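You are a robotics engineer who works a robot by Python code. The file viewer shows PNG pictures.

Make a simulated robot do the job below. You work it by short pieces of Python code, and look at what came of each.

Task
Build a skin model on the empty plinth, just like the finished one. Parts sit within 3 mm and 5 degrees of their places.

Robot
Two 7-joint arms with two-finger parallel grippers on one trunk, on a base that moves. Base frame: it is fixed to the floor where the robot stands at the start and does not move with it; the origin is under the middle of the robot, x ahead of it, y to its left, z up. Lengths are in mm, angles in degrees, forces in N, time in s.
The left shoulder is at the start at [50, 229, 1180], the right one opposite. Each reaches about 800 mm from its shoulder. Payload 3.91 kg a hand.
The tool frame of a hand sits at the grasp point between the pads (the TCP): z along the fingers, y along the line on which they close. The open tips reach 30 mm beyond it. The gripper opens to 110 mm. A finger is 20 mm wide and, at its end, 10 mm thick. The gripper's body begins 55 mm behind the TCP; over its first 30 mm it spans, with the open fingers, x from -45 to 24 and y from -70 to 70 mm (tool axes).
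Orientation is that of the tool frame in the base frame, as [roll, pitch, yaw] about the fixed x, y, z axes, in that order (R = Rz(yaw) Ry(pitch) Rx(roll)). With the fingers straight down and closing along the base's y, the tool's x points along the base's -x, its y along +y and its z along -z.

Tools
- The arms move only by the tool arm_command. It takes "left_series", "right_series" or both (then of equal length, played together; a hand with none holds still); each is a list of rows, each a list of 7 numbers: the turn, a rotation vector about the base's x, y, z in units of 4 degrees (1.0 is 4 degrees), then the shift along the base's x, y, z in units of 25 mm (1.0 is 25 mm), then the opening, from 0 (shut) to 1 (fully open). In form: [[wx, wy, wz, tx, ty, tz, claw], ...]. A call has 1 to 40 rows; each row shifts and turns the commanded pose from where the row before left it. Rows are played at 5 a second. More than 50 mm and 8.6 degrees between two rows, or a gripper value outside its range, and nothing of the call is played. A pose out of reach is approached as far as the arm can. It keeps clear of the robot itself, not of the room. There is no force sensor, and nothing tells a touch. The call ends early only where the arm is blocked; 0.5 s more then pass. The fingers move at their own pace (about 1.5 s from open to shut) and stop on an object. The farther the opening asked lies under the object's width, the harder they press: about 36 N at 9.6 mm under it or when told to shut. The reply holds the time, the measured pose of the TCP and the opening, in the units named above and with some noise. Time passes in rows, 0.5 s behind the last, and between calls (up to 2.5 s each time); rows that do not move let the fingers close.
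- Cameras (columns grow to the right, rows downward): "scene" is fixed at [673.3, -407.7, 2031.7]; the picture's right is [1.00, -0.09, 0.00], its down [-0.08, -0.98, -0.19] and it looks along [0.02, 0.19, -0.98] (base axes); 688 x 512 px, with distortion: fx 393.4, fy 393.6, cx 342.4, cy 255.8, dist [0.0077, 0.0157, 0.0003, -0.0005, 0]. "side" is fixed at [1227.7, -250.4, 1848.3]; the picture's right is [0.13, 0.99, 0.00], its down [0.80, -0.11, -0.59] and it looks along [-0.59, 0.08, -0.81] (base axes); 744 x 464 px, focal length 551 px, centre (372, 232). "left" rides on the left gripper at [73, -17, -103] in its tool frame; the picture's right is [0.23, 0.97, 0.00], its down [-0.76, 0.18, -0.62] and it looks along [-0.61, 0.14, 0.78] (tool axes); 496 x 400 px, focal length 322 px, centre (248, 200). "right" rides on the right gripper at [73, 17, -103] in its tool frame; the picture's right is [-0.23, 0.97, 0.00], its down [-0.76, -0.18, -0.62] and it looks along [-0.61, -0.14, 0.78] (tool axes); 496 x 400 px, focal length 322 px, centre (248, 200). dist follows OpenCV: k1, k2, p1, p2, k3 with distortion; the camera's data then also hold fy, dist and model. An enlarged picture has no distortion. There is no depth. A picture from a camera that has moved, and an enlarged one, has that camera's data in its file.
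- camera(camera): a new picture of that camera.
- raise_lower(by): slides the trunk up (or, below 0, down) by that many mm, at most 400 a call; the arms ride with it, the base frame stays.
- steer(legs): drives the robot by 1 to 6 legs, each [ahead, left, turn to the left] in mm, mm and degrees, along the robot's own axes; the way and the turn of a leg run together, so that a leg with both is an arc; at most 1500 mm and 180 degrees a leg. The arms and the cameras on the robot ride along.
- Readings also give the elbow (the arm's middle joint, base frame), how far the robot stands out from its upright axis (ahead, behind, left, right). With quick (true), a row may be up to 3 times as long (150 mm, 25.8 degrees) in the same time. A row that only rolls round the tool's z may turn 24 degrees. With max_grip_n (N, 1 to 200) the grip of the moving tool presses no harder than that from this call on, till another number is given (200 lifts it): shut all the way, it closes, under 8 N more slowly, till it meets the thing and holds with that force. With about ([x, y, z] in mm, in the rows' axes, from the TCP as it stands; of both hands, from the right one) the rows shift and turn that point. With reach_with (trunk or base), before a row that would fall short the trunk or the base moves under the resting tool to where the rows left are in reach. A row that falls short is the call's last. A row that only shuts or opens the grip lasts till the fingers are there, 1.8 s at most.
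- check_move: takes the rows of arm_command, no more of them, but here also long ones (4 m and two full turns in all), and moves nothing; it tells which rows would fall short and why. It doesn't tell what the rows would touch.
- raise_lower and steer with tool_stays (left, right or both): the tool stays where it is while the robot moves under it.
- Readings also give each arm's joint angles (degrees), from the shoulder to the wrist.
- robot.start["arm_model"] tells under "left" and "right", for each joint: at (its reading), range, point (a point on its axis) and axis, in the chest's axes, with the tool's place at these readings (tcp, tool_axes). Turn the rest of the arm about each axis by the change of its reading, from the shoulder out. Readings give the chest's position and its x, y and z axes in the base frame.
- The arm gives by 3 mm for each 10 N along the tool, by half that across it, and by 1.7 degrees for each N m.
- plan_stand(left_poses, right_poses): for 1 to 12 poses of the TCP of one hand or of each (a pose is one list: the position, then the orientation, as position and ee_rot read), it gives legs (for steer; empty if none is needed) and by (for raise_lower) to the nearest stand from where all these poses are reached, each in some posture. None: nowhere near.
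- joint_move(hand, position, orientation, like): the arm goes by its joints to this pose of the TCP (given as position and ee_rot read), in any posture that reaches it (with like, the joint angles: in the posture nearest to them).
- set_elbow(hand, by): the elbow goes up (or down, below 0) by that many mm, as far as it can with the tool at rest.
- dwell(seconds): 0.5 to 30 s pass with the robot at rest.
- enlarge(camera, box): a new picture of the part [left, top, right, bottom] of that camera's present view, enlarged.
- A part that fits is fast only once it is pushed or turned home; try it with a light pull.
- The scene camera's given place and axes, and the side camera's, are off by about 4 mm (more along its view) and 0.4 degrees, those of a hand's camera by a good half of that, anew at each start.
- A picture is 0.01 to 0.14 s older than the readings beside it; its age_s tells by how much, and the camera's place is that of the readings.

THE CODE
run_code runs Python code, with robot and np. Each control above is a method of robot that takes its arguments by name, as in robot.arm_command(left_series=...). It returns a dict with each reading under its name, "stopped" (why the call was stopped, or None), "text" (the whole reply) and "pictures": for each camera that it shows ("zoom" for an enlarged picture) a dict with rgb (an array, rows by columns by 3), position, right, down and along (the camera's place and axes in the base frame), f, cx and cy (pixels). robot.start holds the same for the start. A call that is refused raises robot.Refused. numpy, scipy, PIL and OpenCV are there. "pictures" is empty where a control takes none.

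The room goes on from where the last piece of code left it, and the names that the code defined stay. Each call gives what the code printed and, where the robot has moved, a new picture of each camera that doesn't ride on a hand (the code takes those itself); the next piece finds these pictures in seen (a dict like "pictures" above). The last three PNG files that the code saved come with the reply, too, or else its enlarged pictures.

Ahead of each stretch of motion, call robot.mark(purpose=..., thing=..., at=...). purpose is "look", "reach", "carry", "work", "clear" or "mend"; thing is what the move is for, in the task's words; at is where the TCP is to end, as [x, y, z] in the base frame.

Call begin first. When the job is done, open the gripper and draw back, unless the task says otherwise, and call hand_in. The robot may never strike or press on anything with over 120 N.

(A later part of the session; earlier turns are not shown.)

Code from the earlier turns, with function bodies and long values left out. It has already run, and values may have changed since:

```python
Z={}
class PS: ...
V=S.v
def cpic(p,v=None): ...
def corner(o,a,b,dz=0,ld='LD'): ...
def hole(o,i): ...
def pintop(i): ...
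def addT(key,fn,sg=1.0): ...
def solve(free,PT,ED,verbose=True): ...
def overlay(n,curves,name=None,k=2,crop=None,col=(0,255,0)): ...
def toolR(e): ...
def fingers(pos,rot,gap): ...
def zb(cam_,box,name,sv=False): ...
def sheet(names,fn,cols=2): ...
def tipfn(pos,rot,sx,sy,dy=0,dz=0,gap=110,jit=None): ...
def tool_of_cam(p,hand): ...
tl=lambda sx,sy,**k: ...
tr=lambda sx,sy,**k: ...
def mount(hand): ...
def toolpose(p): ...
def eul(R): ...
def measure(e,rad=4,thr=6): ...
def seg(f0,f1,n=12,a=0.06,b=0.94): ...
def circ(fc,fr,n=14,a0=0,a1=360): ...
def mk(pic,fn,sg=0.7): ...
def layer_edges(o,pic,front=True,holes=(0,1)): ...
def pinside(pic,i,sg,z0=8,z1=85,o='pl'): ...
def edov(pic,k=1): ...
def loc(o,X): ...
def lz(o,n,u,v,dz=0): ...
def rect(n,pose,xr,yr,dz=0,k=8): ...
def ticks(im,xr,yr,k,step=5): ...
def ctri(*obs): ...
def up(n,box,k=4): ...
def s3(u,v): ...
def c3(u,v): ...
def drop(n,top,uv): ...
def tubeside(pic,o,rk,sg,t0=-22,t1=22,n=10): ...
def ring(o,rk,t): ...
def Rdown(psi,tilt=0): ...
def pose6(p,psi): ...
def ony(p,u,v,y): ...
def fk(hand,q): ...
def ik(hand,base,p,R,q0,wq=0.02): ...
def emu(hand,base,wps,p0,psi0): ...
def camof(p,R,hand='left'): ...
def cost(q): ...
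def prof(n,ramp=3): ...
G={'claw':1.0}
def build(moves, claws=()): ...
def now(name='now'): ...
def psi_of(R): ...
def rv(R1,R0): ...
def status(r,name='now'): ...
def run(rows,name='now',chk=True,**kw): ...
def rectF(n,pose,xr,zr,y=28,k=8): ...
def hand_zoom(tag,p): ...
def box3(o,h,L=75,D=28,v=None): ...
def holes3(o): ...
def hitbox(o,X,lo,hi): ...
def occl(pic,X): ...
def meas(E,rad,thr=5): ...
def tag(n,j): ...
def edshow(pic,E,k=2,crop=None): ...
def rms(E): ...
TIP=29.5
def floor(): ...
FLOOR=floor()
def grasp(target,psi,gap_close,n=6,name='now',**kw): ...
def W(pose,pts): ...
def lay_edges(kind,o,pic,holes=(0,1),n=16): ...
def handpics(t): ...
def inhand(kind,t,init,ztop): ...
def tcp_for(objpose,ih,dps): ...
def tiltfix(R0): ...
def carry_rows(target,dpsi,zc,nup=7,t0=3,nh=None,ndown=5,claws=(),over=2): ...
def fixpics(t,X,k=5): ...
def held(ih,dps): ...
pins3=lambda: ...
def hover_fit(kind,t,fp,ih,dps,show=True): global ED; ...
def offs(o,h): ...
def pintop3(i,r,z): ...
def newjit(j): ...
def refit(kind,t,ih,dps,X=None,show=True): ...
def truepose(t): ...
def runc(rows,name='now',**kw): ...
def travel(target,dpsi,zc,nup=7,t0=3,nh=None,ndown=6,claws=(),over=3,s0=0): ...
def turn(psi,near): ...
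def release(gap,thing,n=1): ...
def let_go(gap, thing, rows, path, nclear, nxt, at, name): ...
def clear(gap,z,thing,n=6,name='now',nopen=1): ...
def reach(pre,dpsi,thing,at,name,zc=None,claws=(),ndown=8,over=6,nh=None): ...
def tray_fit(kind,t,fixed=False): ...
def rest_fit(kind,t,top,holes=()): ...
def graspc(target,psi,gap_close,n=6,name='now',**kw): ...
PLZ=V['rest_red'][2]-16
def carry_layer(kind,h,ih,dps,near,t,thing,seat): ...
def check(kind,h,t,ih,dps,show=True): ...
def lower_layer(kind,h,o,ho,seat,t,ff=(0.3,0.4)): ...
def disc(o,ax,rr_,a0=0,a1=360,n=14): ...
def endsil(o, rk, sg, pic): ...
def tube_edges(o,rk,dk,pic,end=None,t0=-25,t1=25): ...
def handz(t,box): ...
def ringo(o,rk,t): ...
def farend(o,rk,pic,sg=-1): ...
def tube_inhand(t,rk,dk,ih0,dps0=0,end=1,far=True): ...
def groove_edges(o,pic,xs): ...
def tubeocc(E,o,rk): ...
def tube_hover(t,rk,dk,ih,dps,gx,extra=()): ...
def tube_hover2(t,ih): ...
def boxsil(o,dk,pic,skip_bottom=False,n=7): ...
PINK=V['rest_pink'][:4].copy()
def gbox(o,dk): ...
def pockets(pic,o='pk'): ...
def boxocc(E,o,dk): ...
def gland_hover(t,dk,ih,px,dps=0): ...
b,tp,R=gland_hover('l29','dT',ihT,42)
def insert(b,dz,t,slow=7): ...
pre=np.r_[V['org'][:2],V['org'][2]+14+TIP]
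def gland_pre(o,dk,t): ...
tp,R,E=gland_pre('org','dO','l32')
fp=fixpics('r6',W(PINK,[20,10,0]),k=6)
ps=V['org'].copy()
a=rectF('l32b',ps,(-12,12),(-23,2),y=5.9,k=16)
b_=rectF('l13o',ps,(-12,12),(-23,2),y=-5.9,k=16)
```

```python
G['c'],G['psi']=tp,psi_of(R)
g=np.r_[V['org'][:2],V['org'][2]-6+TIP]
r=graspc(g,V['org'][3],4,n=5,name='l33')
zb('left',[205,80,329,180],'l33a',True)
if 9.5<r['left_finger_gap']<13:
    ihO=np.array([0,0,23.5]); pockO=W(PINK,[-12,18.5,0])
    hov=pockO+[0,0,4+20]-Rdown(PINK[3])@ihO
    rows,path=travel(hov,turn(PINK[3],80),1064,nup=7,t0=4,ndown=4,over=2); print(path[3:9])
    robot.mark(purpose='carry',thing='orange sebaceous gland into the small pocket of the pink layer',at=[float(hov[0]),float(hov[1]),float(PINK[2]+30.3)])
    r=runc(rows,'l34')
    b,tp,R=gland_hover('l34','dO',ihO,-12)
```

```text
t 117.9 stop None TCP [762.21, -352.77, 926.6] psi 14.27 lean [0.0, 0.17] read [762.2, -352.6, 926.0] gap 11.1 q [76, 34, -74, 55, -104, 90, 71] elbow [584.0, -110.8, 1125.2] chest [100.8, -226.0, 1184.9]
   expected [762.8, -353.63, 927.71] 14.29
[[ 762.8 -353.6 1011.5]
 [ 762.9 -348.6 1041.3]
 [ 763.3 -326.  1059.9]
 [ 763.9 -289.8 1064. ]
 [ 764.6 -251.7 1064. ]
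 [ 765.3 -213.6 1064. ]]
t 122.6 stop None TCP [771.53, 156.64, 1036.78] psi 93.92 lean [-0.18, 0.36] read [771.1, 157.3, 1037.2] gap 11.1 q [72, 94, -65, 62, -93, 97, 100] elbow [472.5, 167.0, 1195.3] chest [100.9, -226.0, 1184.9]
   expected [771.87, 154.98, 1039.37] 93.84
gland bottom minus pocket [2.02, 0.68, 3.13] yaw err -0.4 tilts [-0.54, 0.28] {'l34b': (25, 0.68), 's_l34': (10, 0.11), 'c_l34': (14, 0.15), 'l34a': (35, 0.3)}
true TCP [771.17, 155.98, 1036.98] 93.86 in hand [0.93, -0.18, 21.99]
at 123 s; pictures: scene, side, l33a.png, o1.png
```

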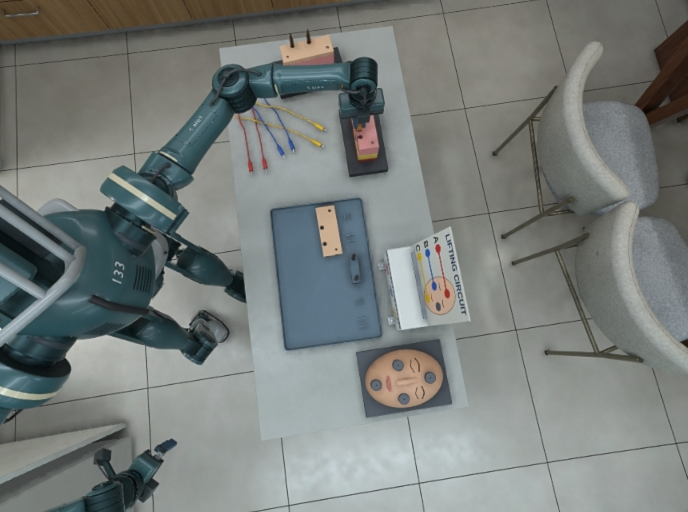

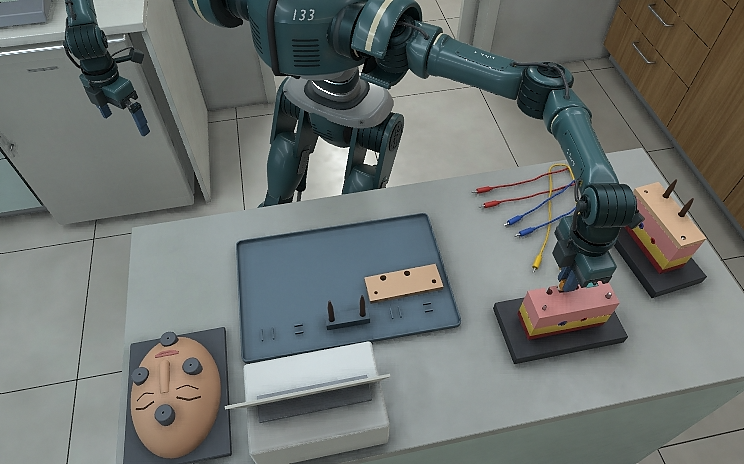

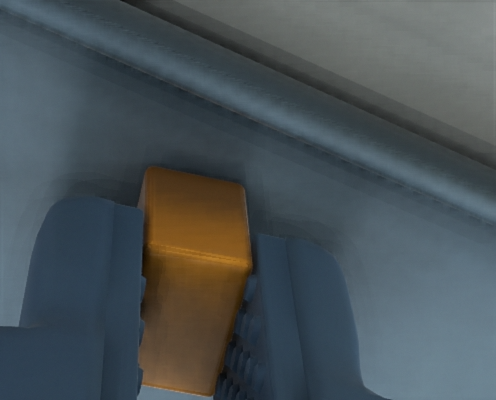

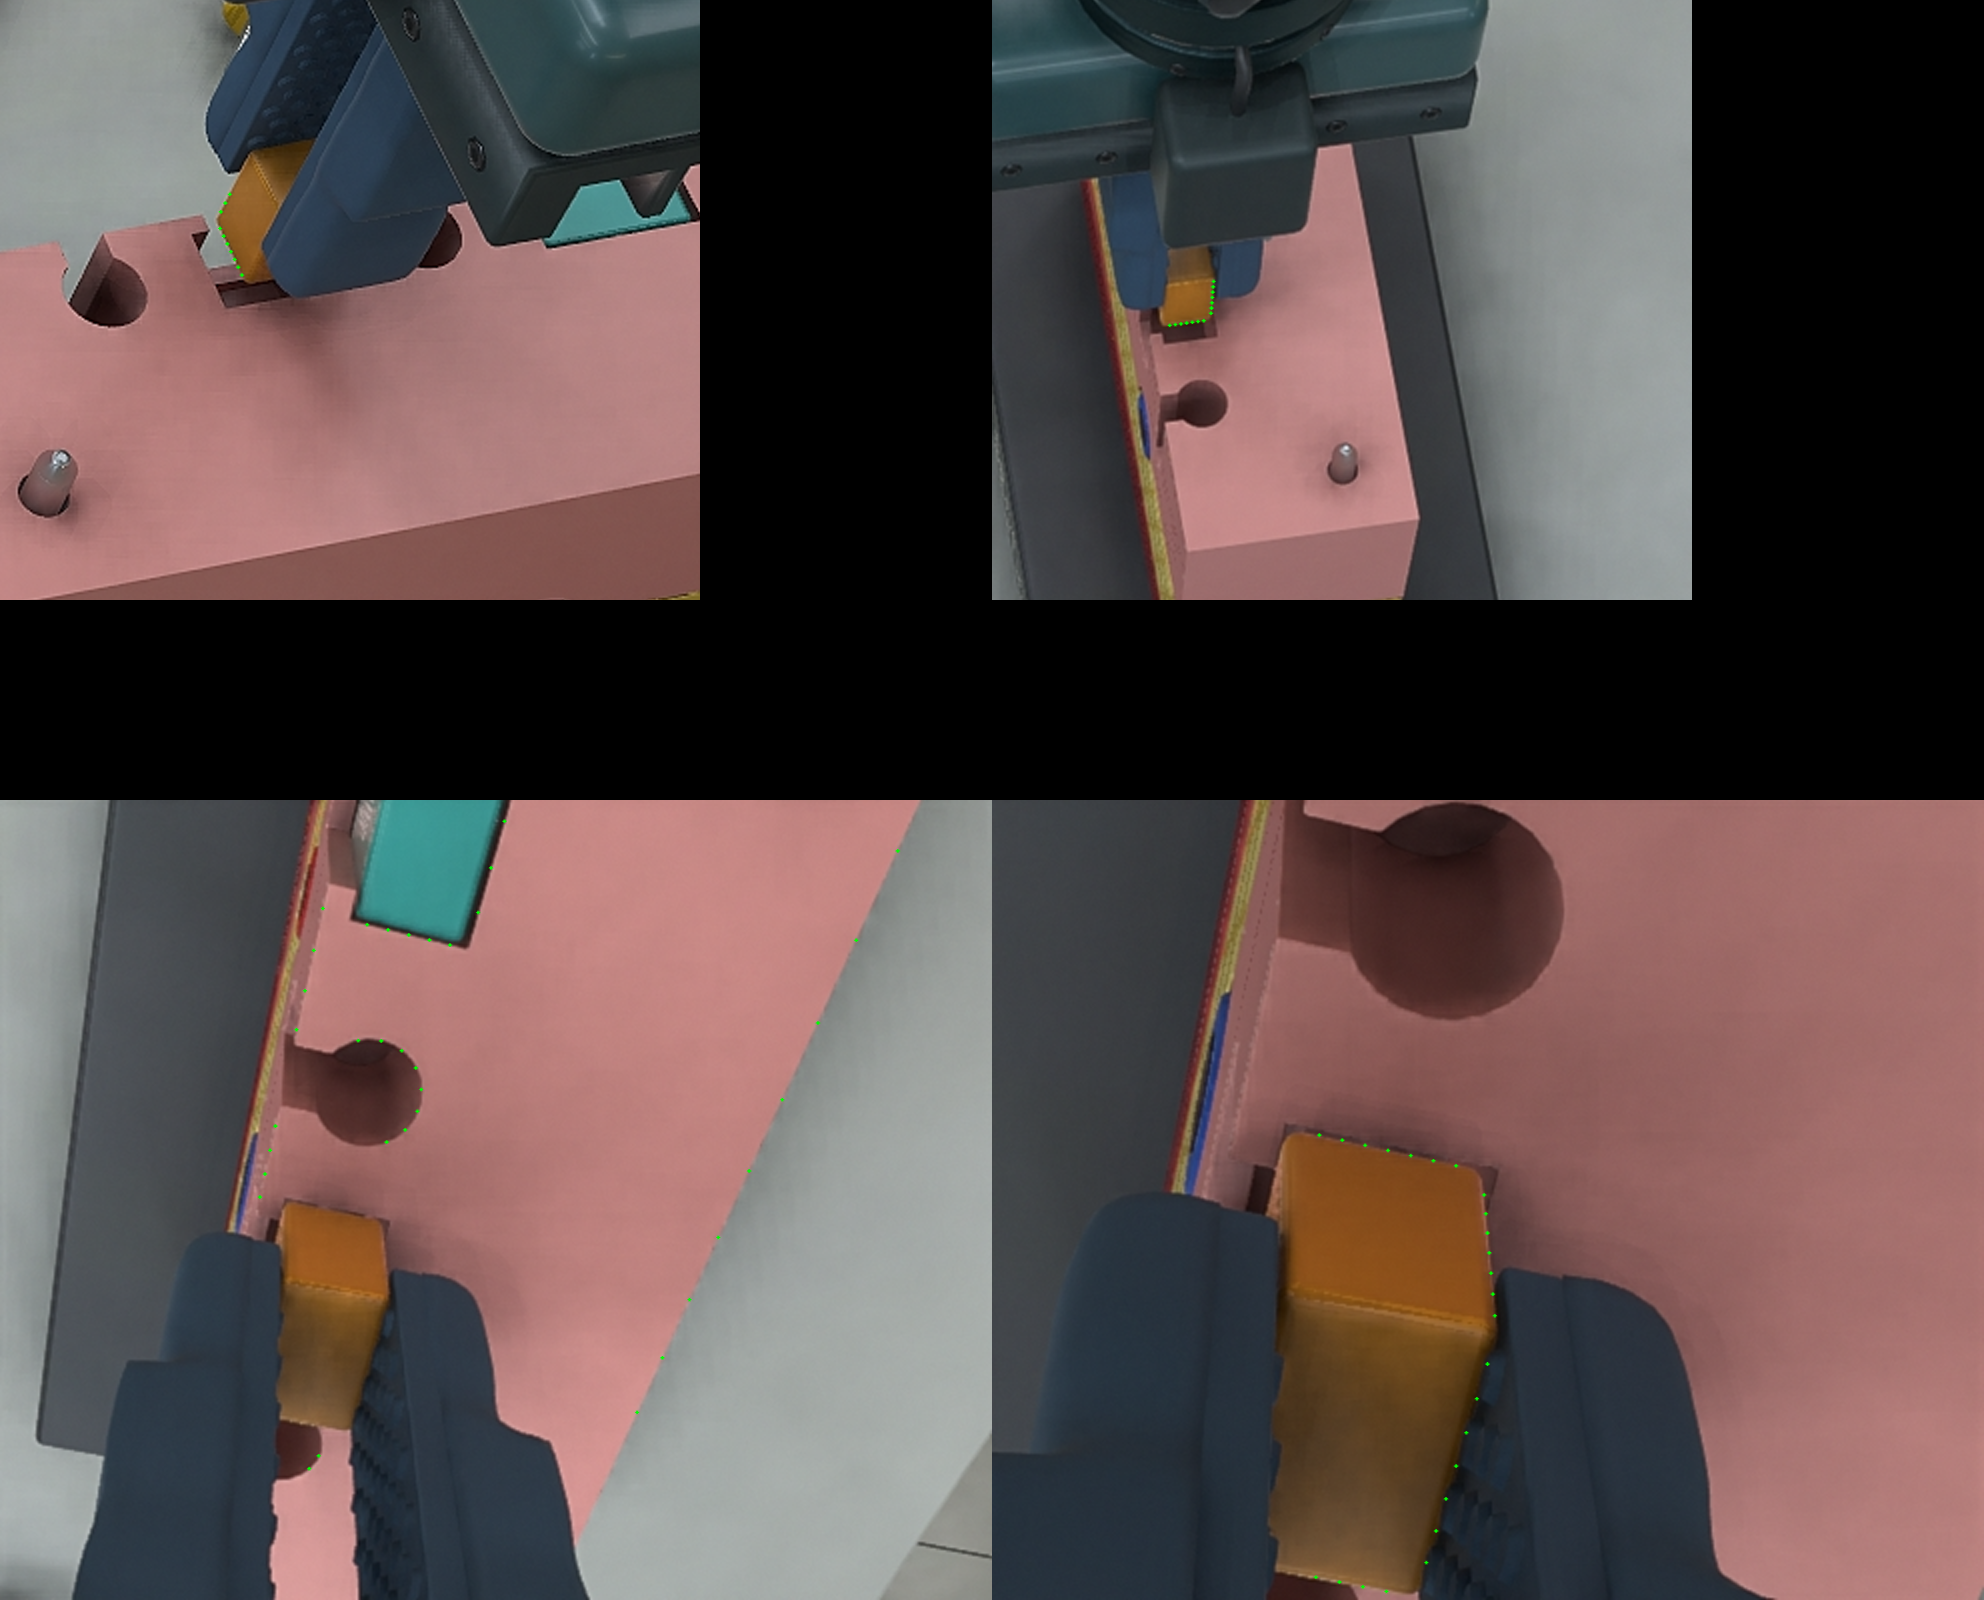

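```python
G['c'],G['psi']=tp,psi_of(R); ihO=np.array([0.9,-0.1,22.0])
d=W(PINK,[-b[0],-b[1],0])-PINK[:3]
r=runc(build([(0,3,[d[0],d[1],-1.5],[0,0,0.2])]),'l35')
b,tp,R=gland_hover('l35','dO',ihO,-12)
```

```text
t 123.7 stop None TCP [772.74, 154.18, 1035.69] psi 94.3 lean [-0.22, -0.14] read [772.8, 153.3, 1035.6] gap 11.1 q [72, 93, -65, 61, -92, 97, 101] elbow [473.8, 165.4, 1191.8] chest [100.8, -226.0, 1184.9]
   expected [771.99, 154.01, 1035.48] 94.06
gland bottom minus pocket [-1.09, -0.26, 2.27] yaw err 0.15 tilts [-0.49, 0.52] {'l35b': (25, 0.71), 's_l35': (10, 0.14), 'c_l35': (13, 0.89), 'l35a': (37, 0.18)}
true TCP [772.3, 153.37, 1036.35] 94.28 in hand [0.79, -0.14, 22.21]
at 124 s; pictures: scene, side, o1.png
```

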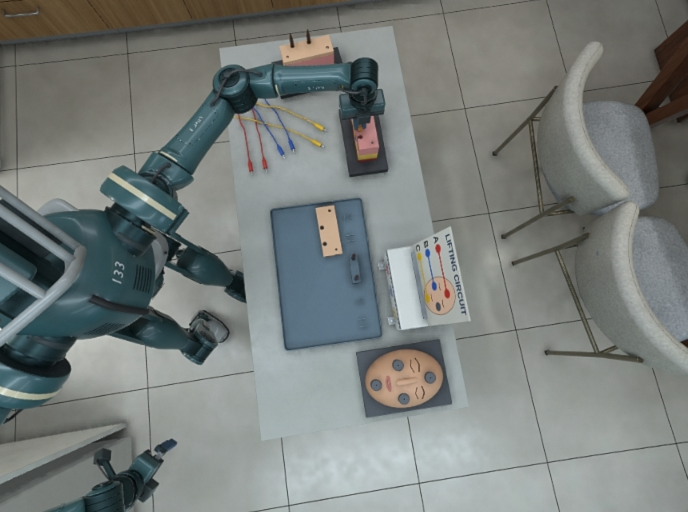

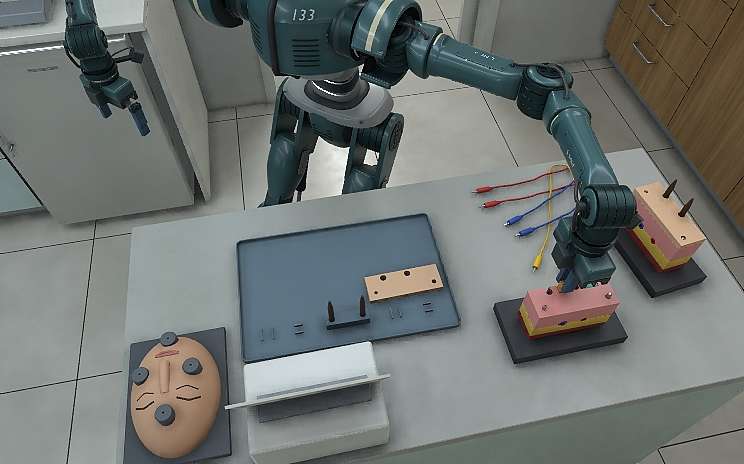

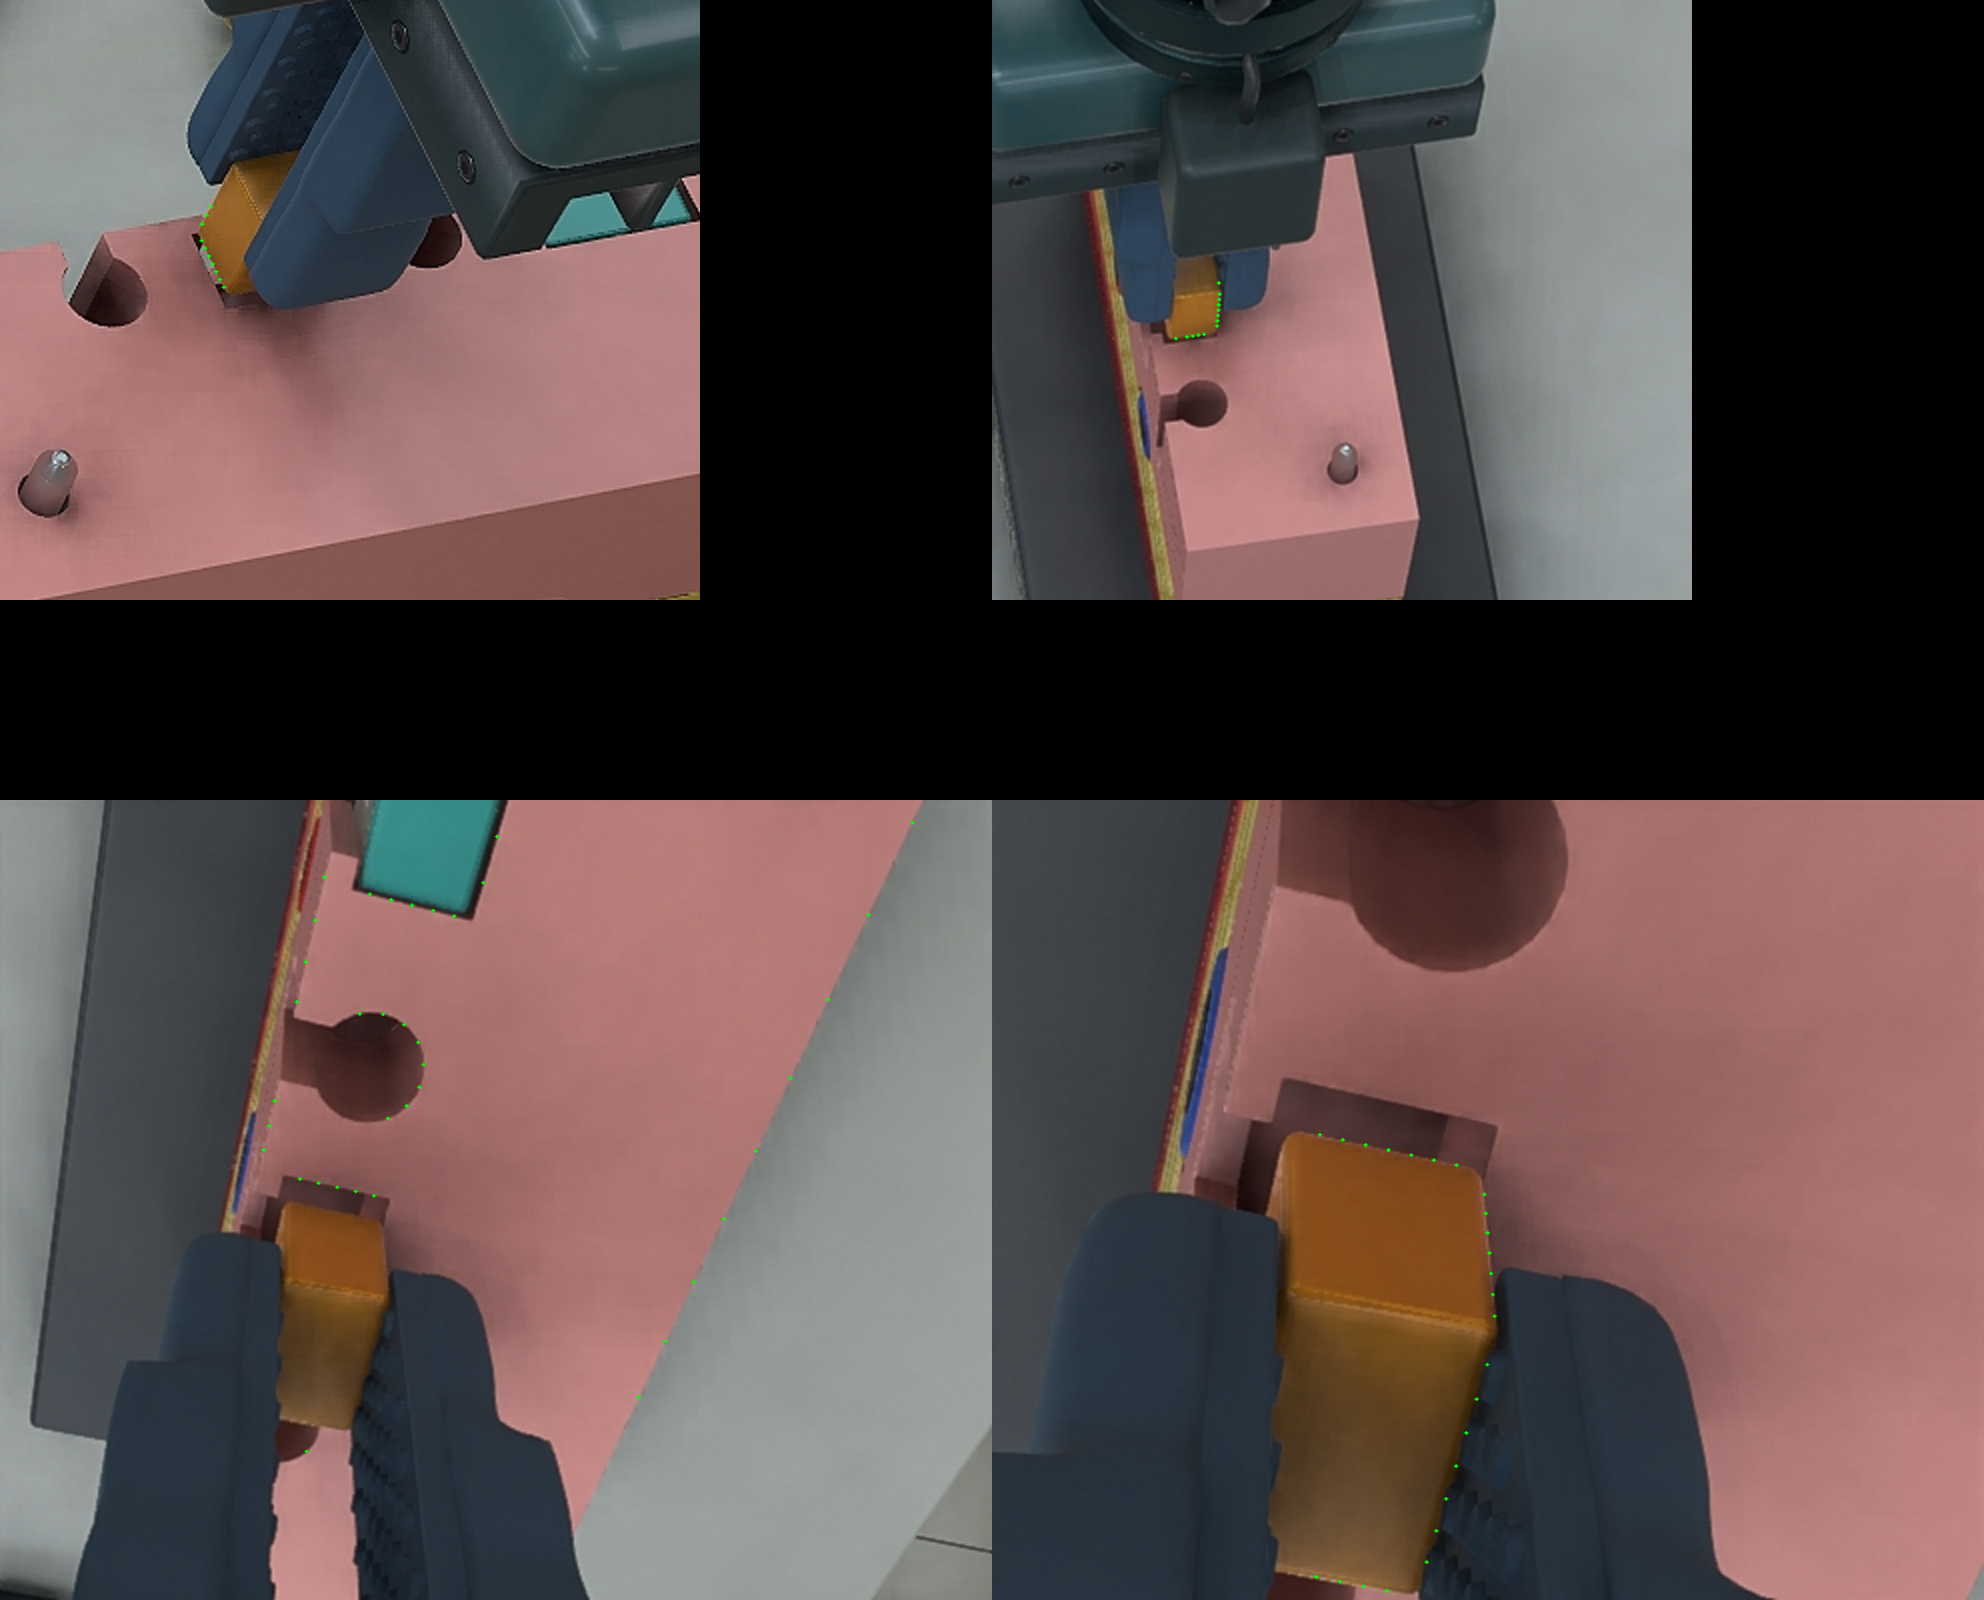

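```python
r=robot.dwell(seconds=1.0); status(r,'l36')
b,tp,R=gland_hover('l36','dO',ihO,-12)
import os; os.remove('o1.png')
```

```text
t 124.7 stop None TCP [772.54, 154.42, 1035.67] psi 94.3 lean [-0.22, -0.12] read [772.7, 153.6, 1035.5] gap 11.1 q [72, 93, -65, 61, -92, 97, 100] elbow [473.8, 165.4, 1191.8] chest [100.8, -226.0, 1184.9]
gland bottom minus pocket [-0.66, -0.09, 2.15] yaw err 0.01 tilts [-0.48, 0.66] {'l36b': (25, 0.69), 's_l36': (10, 0.21), 'c_l36': (9, 0.23), 'l36a': (39, 0.44)}
true TCP [772.15, 153.73, 1036.07] 94.3 in hand [0.89, -0.18, 22.06]
at 125 s; pictures: scene, side, 386_zoom.png, 387_zoom.png, 388_zoom.png
```

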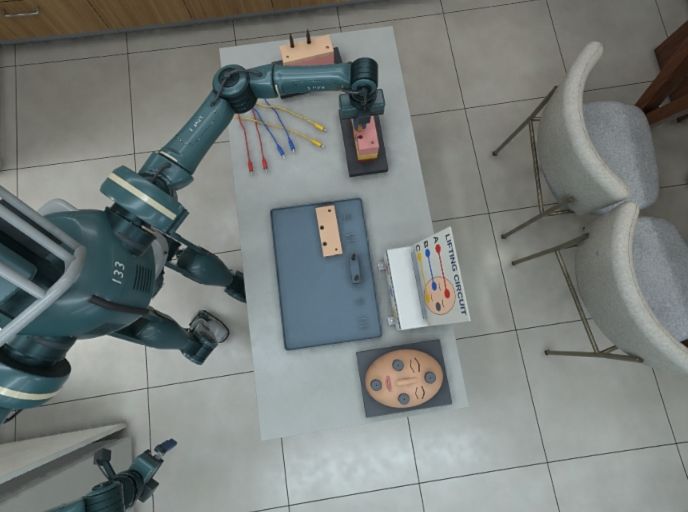

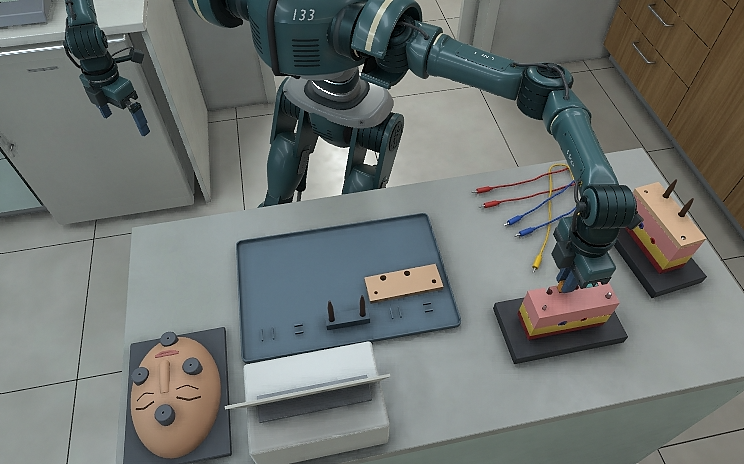

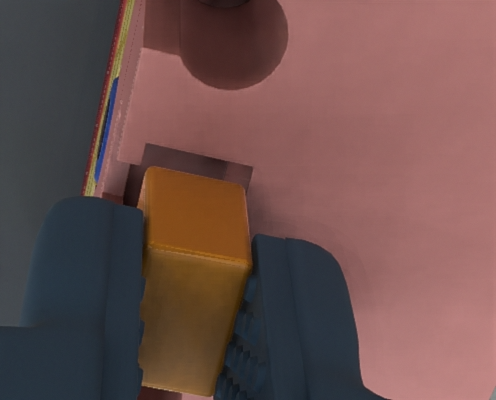

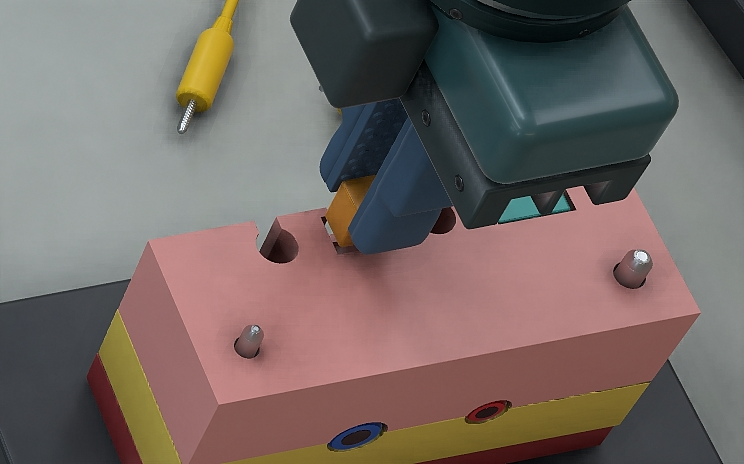

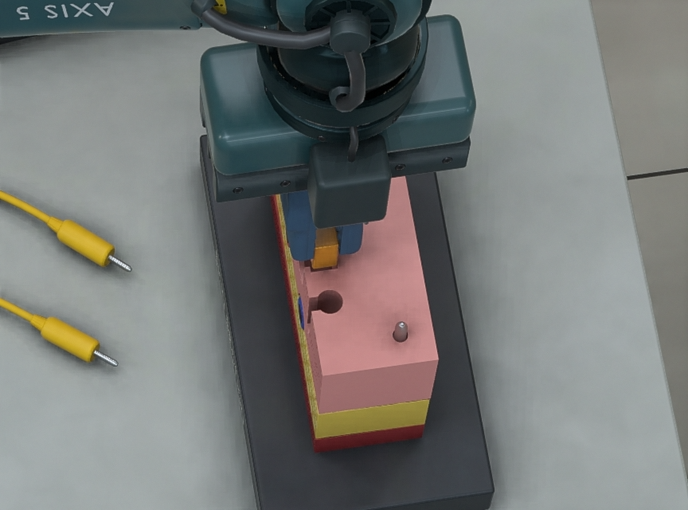

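```python
G['c'],G['psi']=tp,psi_of(R)
d=W(PINK,[0.3,0,0])-PINK[:3]
r=runc(build([(0,2,[d[0],d[1],0],None),(0,5,[0,0,-5.5],None)]),'l37')
b,tp,R=gland_hover('l37','dO',ihO,-12)
sheet(['l37b',np.asarray(Z['s_l37']['rgb']).astype('uint8')[50:450,150:646],np.asarray(Z['c_l37']['rgb']).astype('uint8')[50:450,100:596]],'o1.png',3)
```

```text
t 125.7 stop None TCP [771.5, 153.49, 1030.86] psi 94.39 lean [-0.25, -0.05] read [771.7, 154.4, 1030.7] gap 11.1 q [72, 93, -66, 62, -92, 96, 101] elbow [473.7, 168.5, 1190.1] chest [100.8, -226.0, 1184.9]
   expected [772.13, 154.03, 1030.57] 94.3
gland bottom minus pocket [-0.11, 0.16, -2.23] yaw err 0.39 tilts [0.09, 0.75] {'l37b': (14, 0.72), 's_l37': (15, 0.87), 'c_l37': (9, 0.31), 'l37a': (36, 0.33)}
true TCP [772.06, 153.95, 1031.0] 94.34 in hand [1.19, -0.15, 21.37]
at 126 s; pictures: scene, side, o1.png
```

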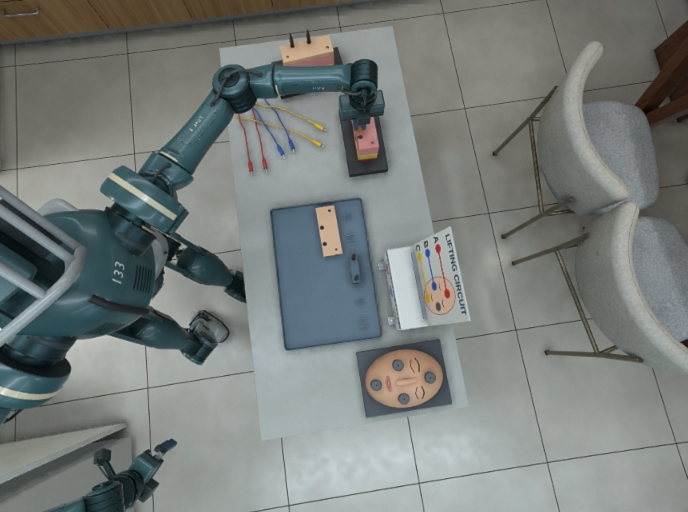

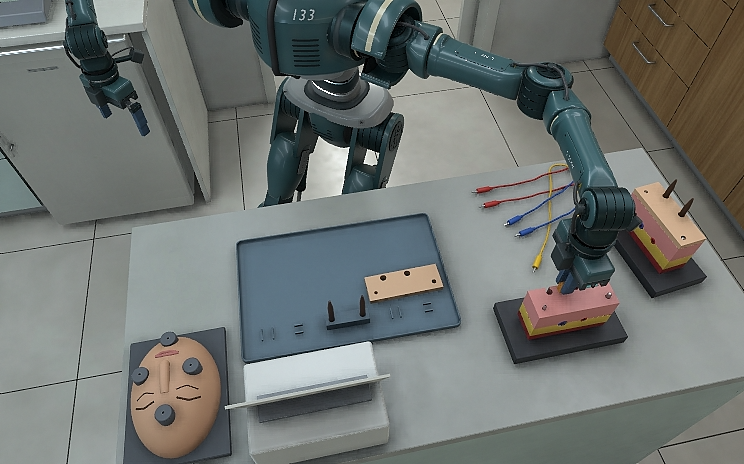

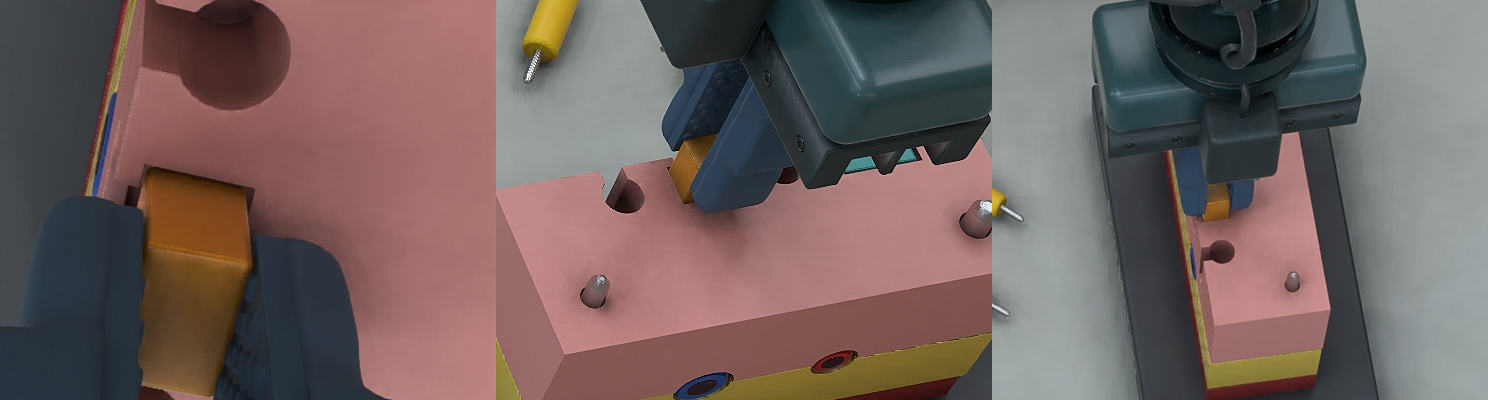

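```python
G['c'],G['psi']=tp,psi_of(R)
r=runc(build([(0,4,[0,0,PINK[2]+0.7+29.7-1030.9],None)]),'l38')
r=clear(22,1056,'orange sebaceous gland',n=4,nopen=2,name='l39')
zb('left',[190,10,370,155],'l39a')
g=W(V['tan'],[1.5,0,0]); pre=np.r_[g[:2],V['tan'][2]+22+TIP]
r=reach(pre,turn(V['tan'][3],0),'tan top layer (epidermis)',[pre[0],pre[1],FLOOR+2.5+TIP],'l40',claws=[(1,7,68)],ndown=8,over=5)
E40,hp,tp,R=tray_fit('tan','l40')
fp=fixpics('r7',W(PINK,[10,10,0]),k=6)
sheet([edshow(hp[0],E40,1),edshow(hp[1],E40,1),'l39a']+fp,'o1.png',3)
```

```text
t 126.8 stop None TCP [772.73, 153.37, 1022.53] psi 94.35 lean [-0.26, -0.11] read [771.5, 153.0, 1022.7] gap 11.1 q [71, 94, -67, 62, -90, 94, 101] elbow [473.7, 168.5, 1190.1] chest [100.8, -226.0, 1184.9]
   expected [772.06, 153.95, 1022.36] 94.34
t 128.5 stop None TCP [771.57, 154.34, 1056.11] psi 94.34 lean [-0.17, -0.06] read [771.5, 154.7, 1054.7] gap 22.4 q [73, 93, -62, 61, -95, 100, 100] elbow [475.6, 165.3, 1194.5] chest [100.8, -226.0, 1184.9]
   expected [772.06, 153.95, 1056.0] 94.34
t 131.4 stop None TCP [661.04, -110.74, 947.06] psi 94.82 lean [0.04, 0.29] read [661.6, -108.7, 945.8] gap 67.9 q [60, 86, -67, 110, -95, 84, 157] elbow [501.6, 145.7, 1172.6] chest [100.5, -225.4, 1185.1]
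   expected [661.26, -110.02, 947.36] 95.0
true TCP [660.94, -110.53, 947.31] 94.93 lean [0.04, 0.32] jit [-0.25, 0.1, 0.3, 0.04, -0.0, 0.11] {'l40a': (35, 0.17), 'l40b': (37, 0.15)}
at 131 s; pictures: scene, side
```

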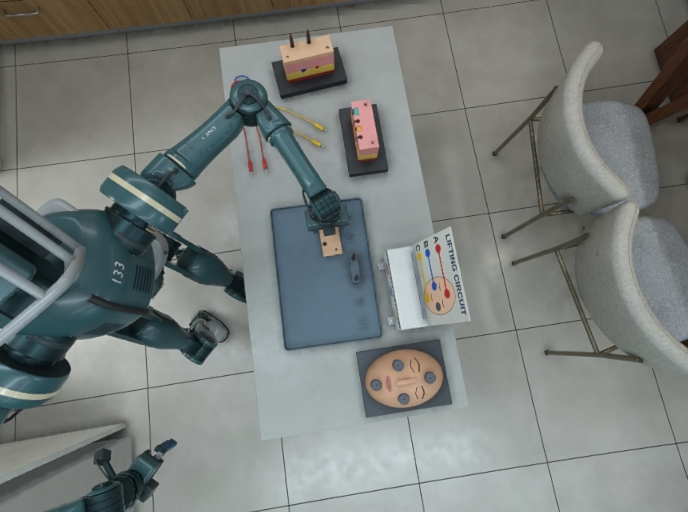

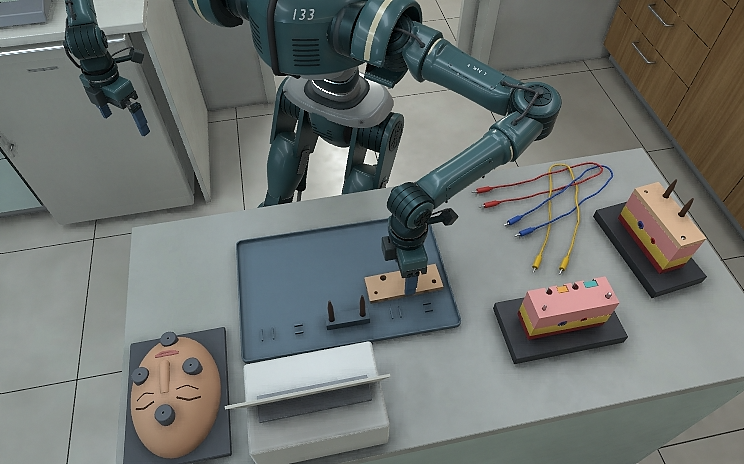

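```python
sheet([edshow(hp[0],E40,1),edshow(hp[1],E40,1),'l39a']+fp,'v40.png',3)
```

```text
at 131 s; pictures: none, as the robot has not moved
```

View /workdir/runs/start0/v40.png

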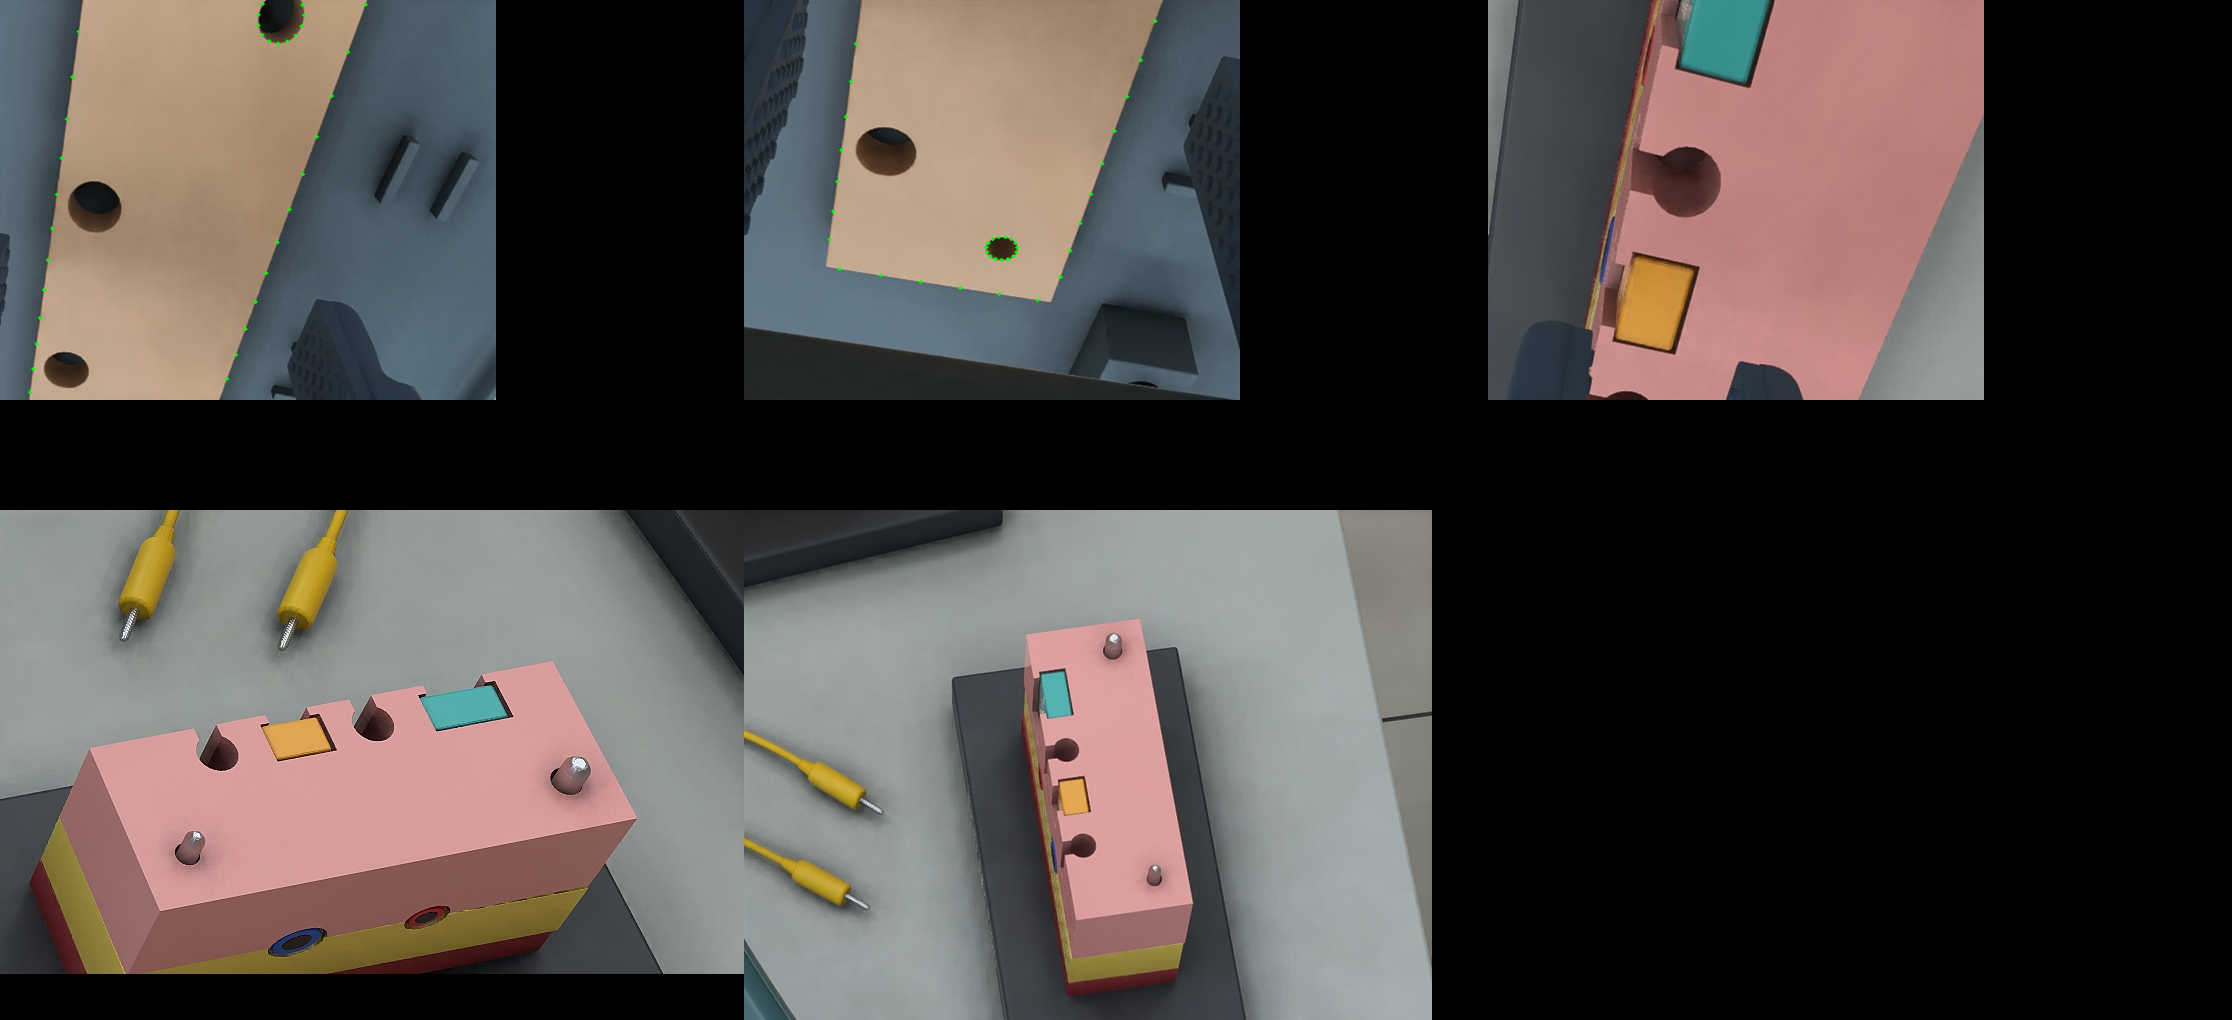

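```python
_sheet=sheet; CNT=[0]
def sheet(names,fn,cols=2):
    CNT[0]+=1; _sheet(names,'w%03d.png'%CNT[0],cols)
G['c'],G['psi']=tp,psi_of(R)
g[2]=FLOOR+2.7+TIP
r=graspc(g,V['tan'][3],45,name='l41')
ih,dps,E,pics=inhand('tan','l41',V['tan'],V['tan'][2]+G['p'][2]-G['c'][2])
if abs(r['left_finger_gap']-55.7)<1.5 and abs(dps)<1.5:
    G['c']=(G['c']+G['p']+np.array(r['left_position']))/3; G['psi']=(psi_of(G['R'])+G['psi'])/2
    AIM=np.array([0.,0.])
    o=carry_layer('tan',12,ih,dps,0,'l42','tan top layer onto the pins',PLZ+86)
```

```text
t 134.1 stop None TCP [660.87, -109.82, 917.2] psi 95.0 lean [0.2, 0.31] read [660.9, -109.6, 916.3] gap 55.4 q [56, 85, -69, 108, -97, 79, 157] elbow [505.1, 138.5, 1164.2] chest [100.5, -225.4, 1185.1]
   expected [661.26, -110.02, 916.36] 95.0
in hand [-1.2, 0.0, 20.67] dpsi 0.04 {'l41a': (29, 0.17), 'l41b': (12, 0.22)}
t 137.8 stop None TCP [789.64, 170.52, 1040.95] psi 93.75 lean [0.23, 0.11] read [791.0, 170.2, 1040.4] gap 55.4 q [63, 88, -51, 52, -98, 99, 94] elbow [491.5, 151.4, 1185.6] chest [100.6, -225.3, 1185.1]
   expected [789.3, 169.39, 1041.37] 93.84
held [789.73, 168.13, 1019.86, 93.86, -0.08, 0.09] jit [-0.11, -1.21, -0.4, -0.01, -0.01, 0.03] {'l42a': (27, 0.31), 'l42b': (10, 0.27), 's_l42': (35, 0.1), 'c_l42': (36, 0.25)}
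hole minus pin: big [0.39, -0.07, 102.16] small [0.35, -0.07, 102.34]
true TCP [789.59, 169.29, 1040.57] 93.78
at 138 s; pictures: scene, side, w001.png
```

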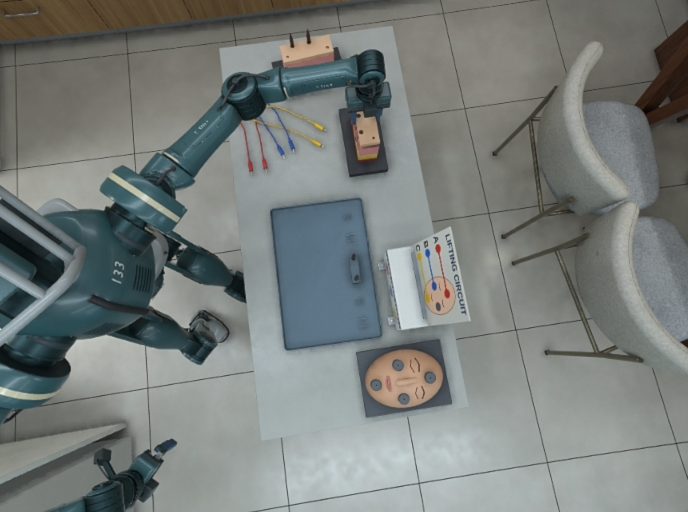

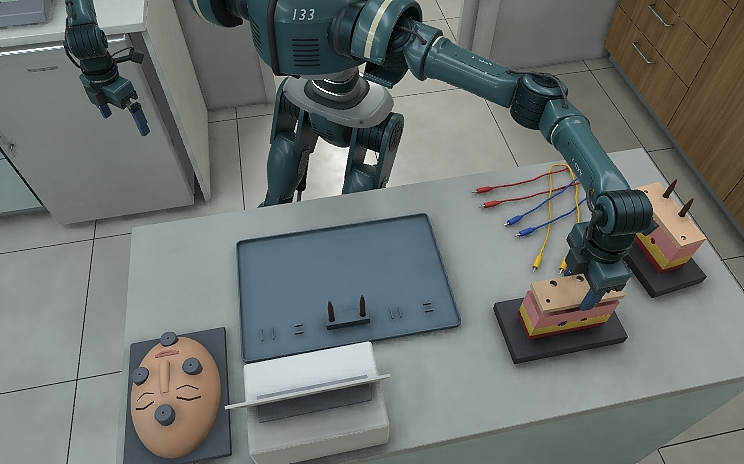

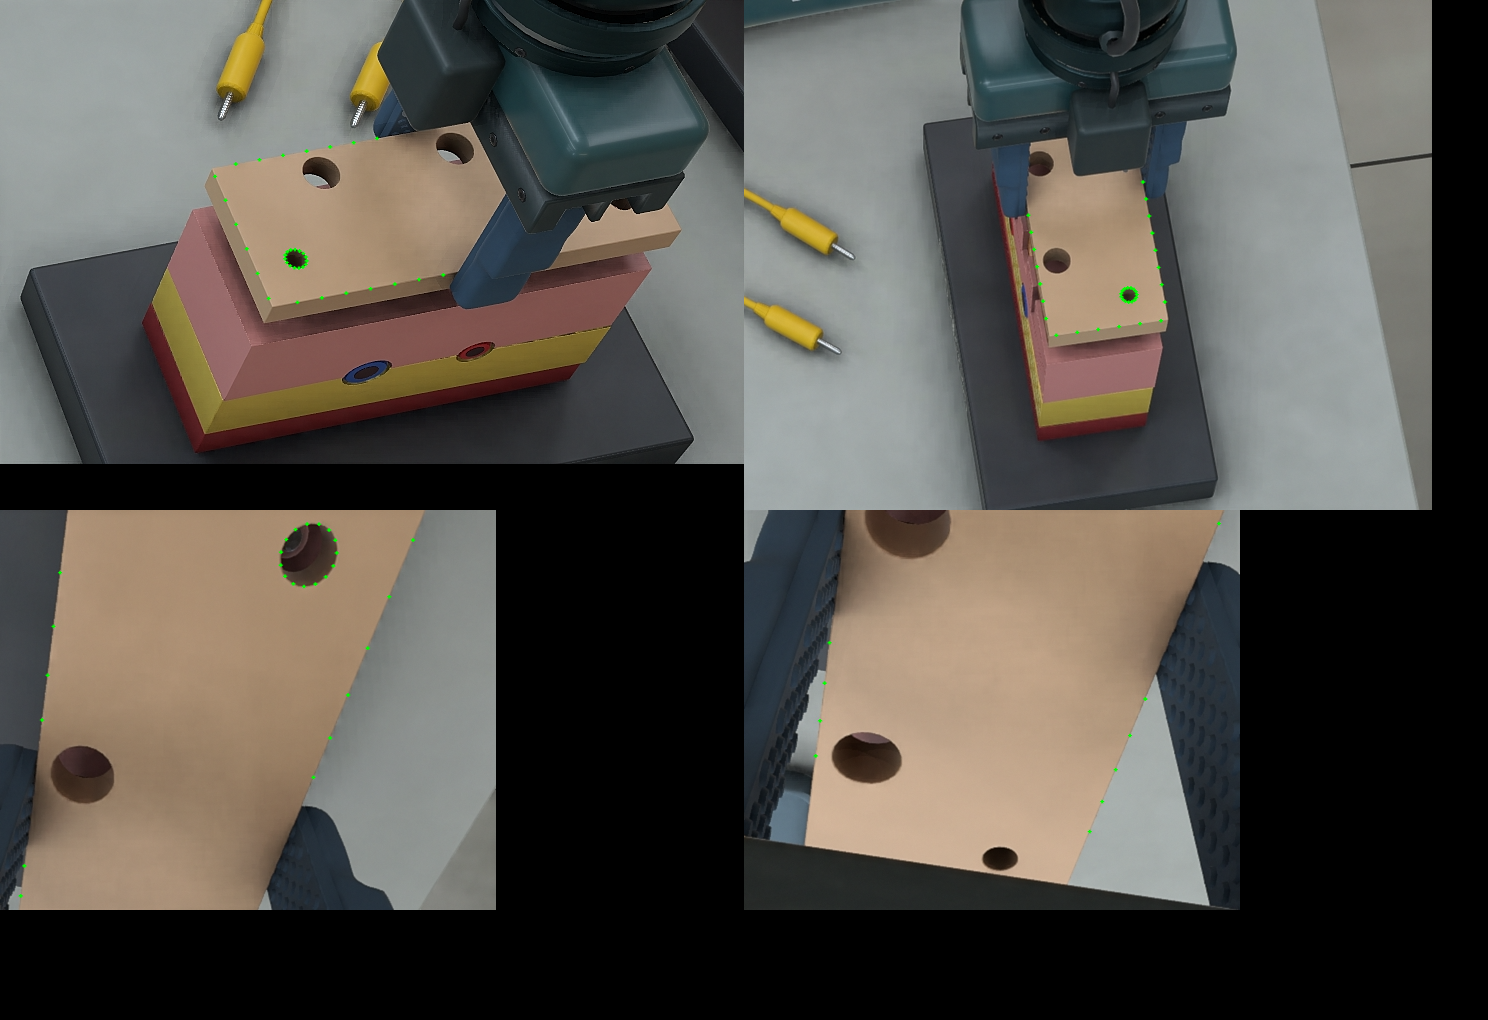

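```python
AIM=np.array([0.2,0.0])
o=lower_layer('tan',12,o,'hl42',PINK[2]-0.1,'l43')
```

```text
t 139.5 stop None TCP [789.19, 169.44, 1025.58] psi 93.8 lean [0.04, 0.11] read [789.7, 171.1, 1024.4] gap 55.4 q [61, 89, -53, 52, -95, 96, 94] elbow [490.8, 152.9, 1186.7] chest [100.6, -225.3, 1185.1]
   expected [789.42, 169.37, 1024.76] 93.8
held [789.27, 168.7, 1004.26, 93.89, -0.06, 0.06] jit [-0.03, 0.36, -0.49, 0.03, -0.02, 0.01] {'l43a': (29, 0.27), 'l43b': (12, 0.31), 's_l43': (35, 0.11), 'c_l43': (35, 0.31)}
hole minus pin: big [-0.11, 0.51, 86.58] small [-0.08, 0.51, 86.72]
true TCP [789.2, 169.86, 1025.06] 93.82
at 140 s; pictures: scene, side, w002.png
```

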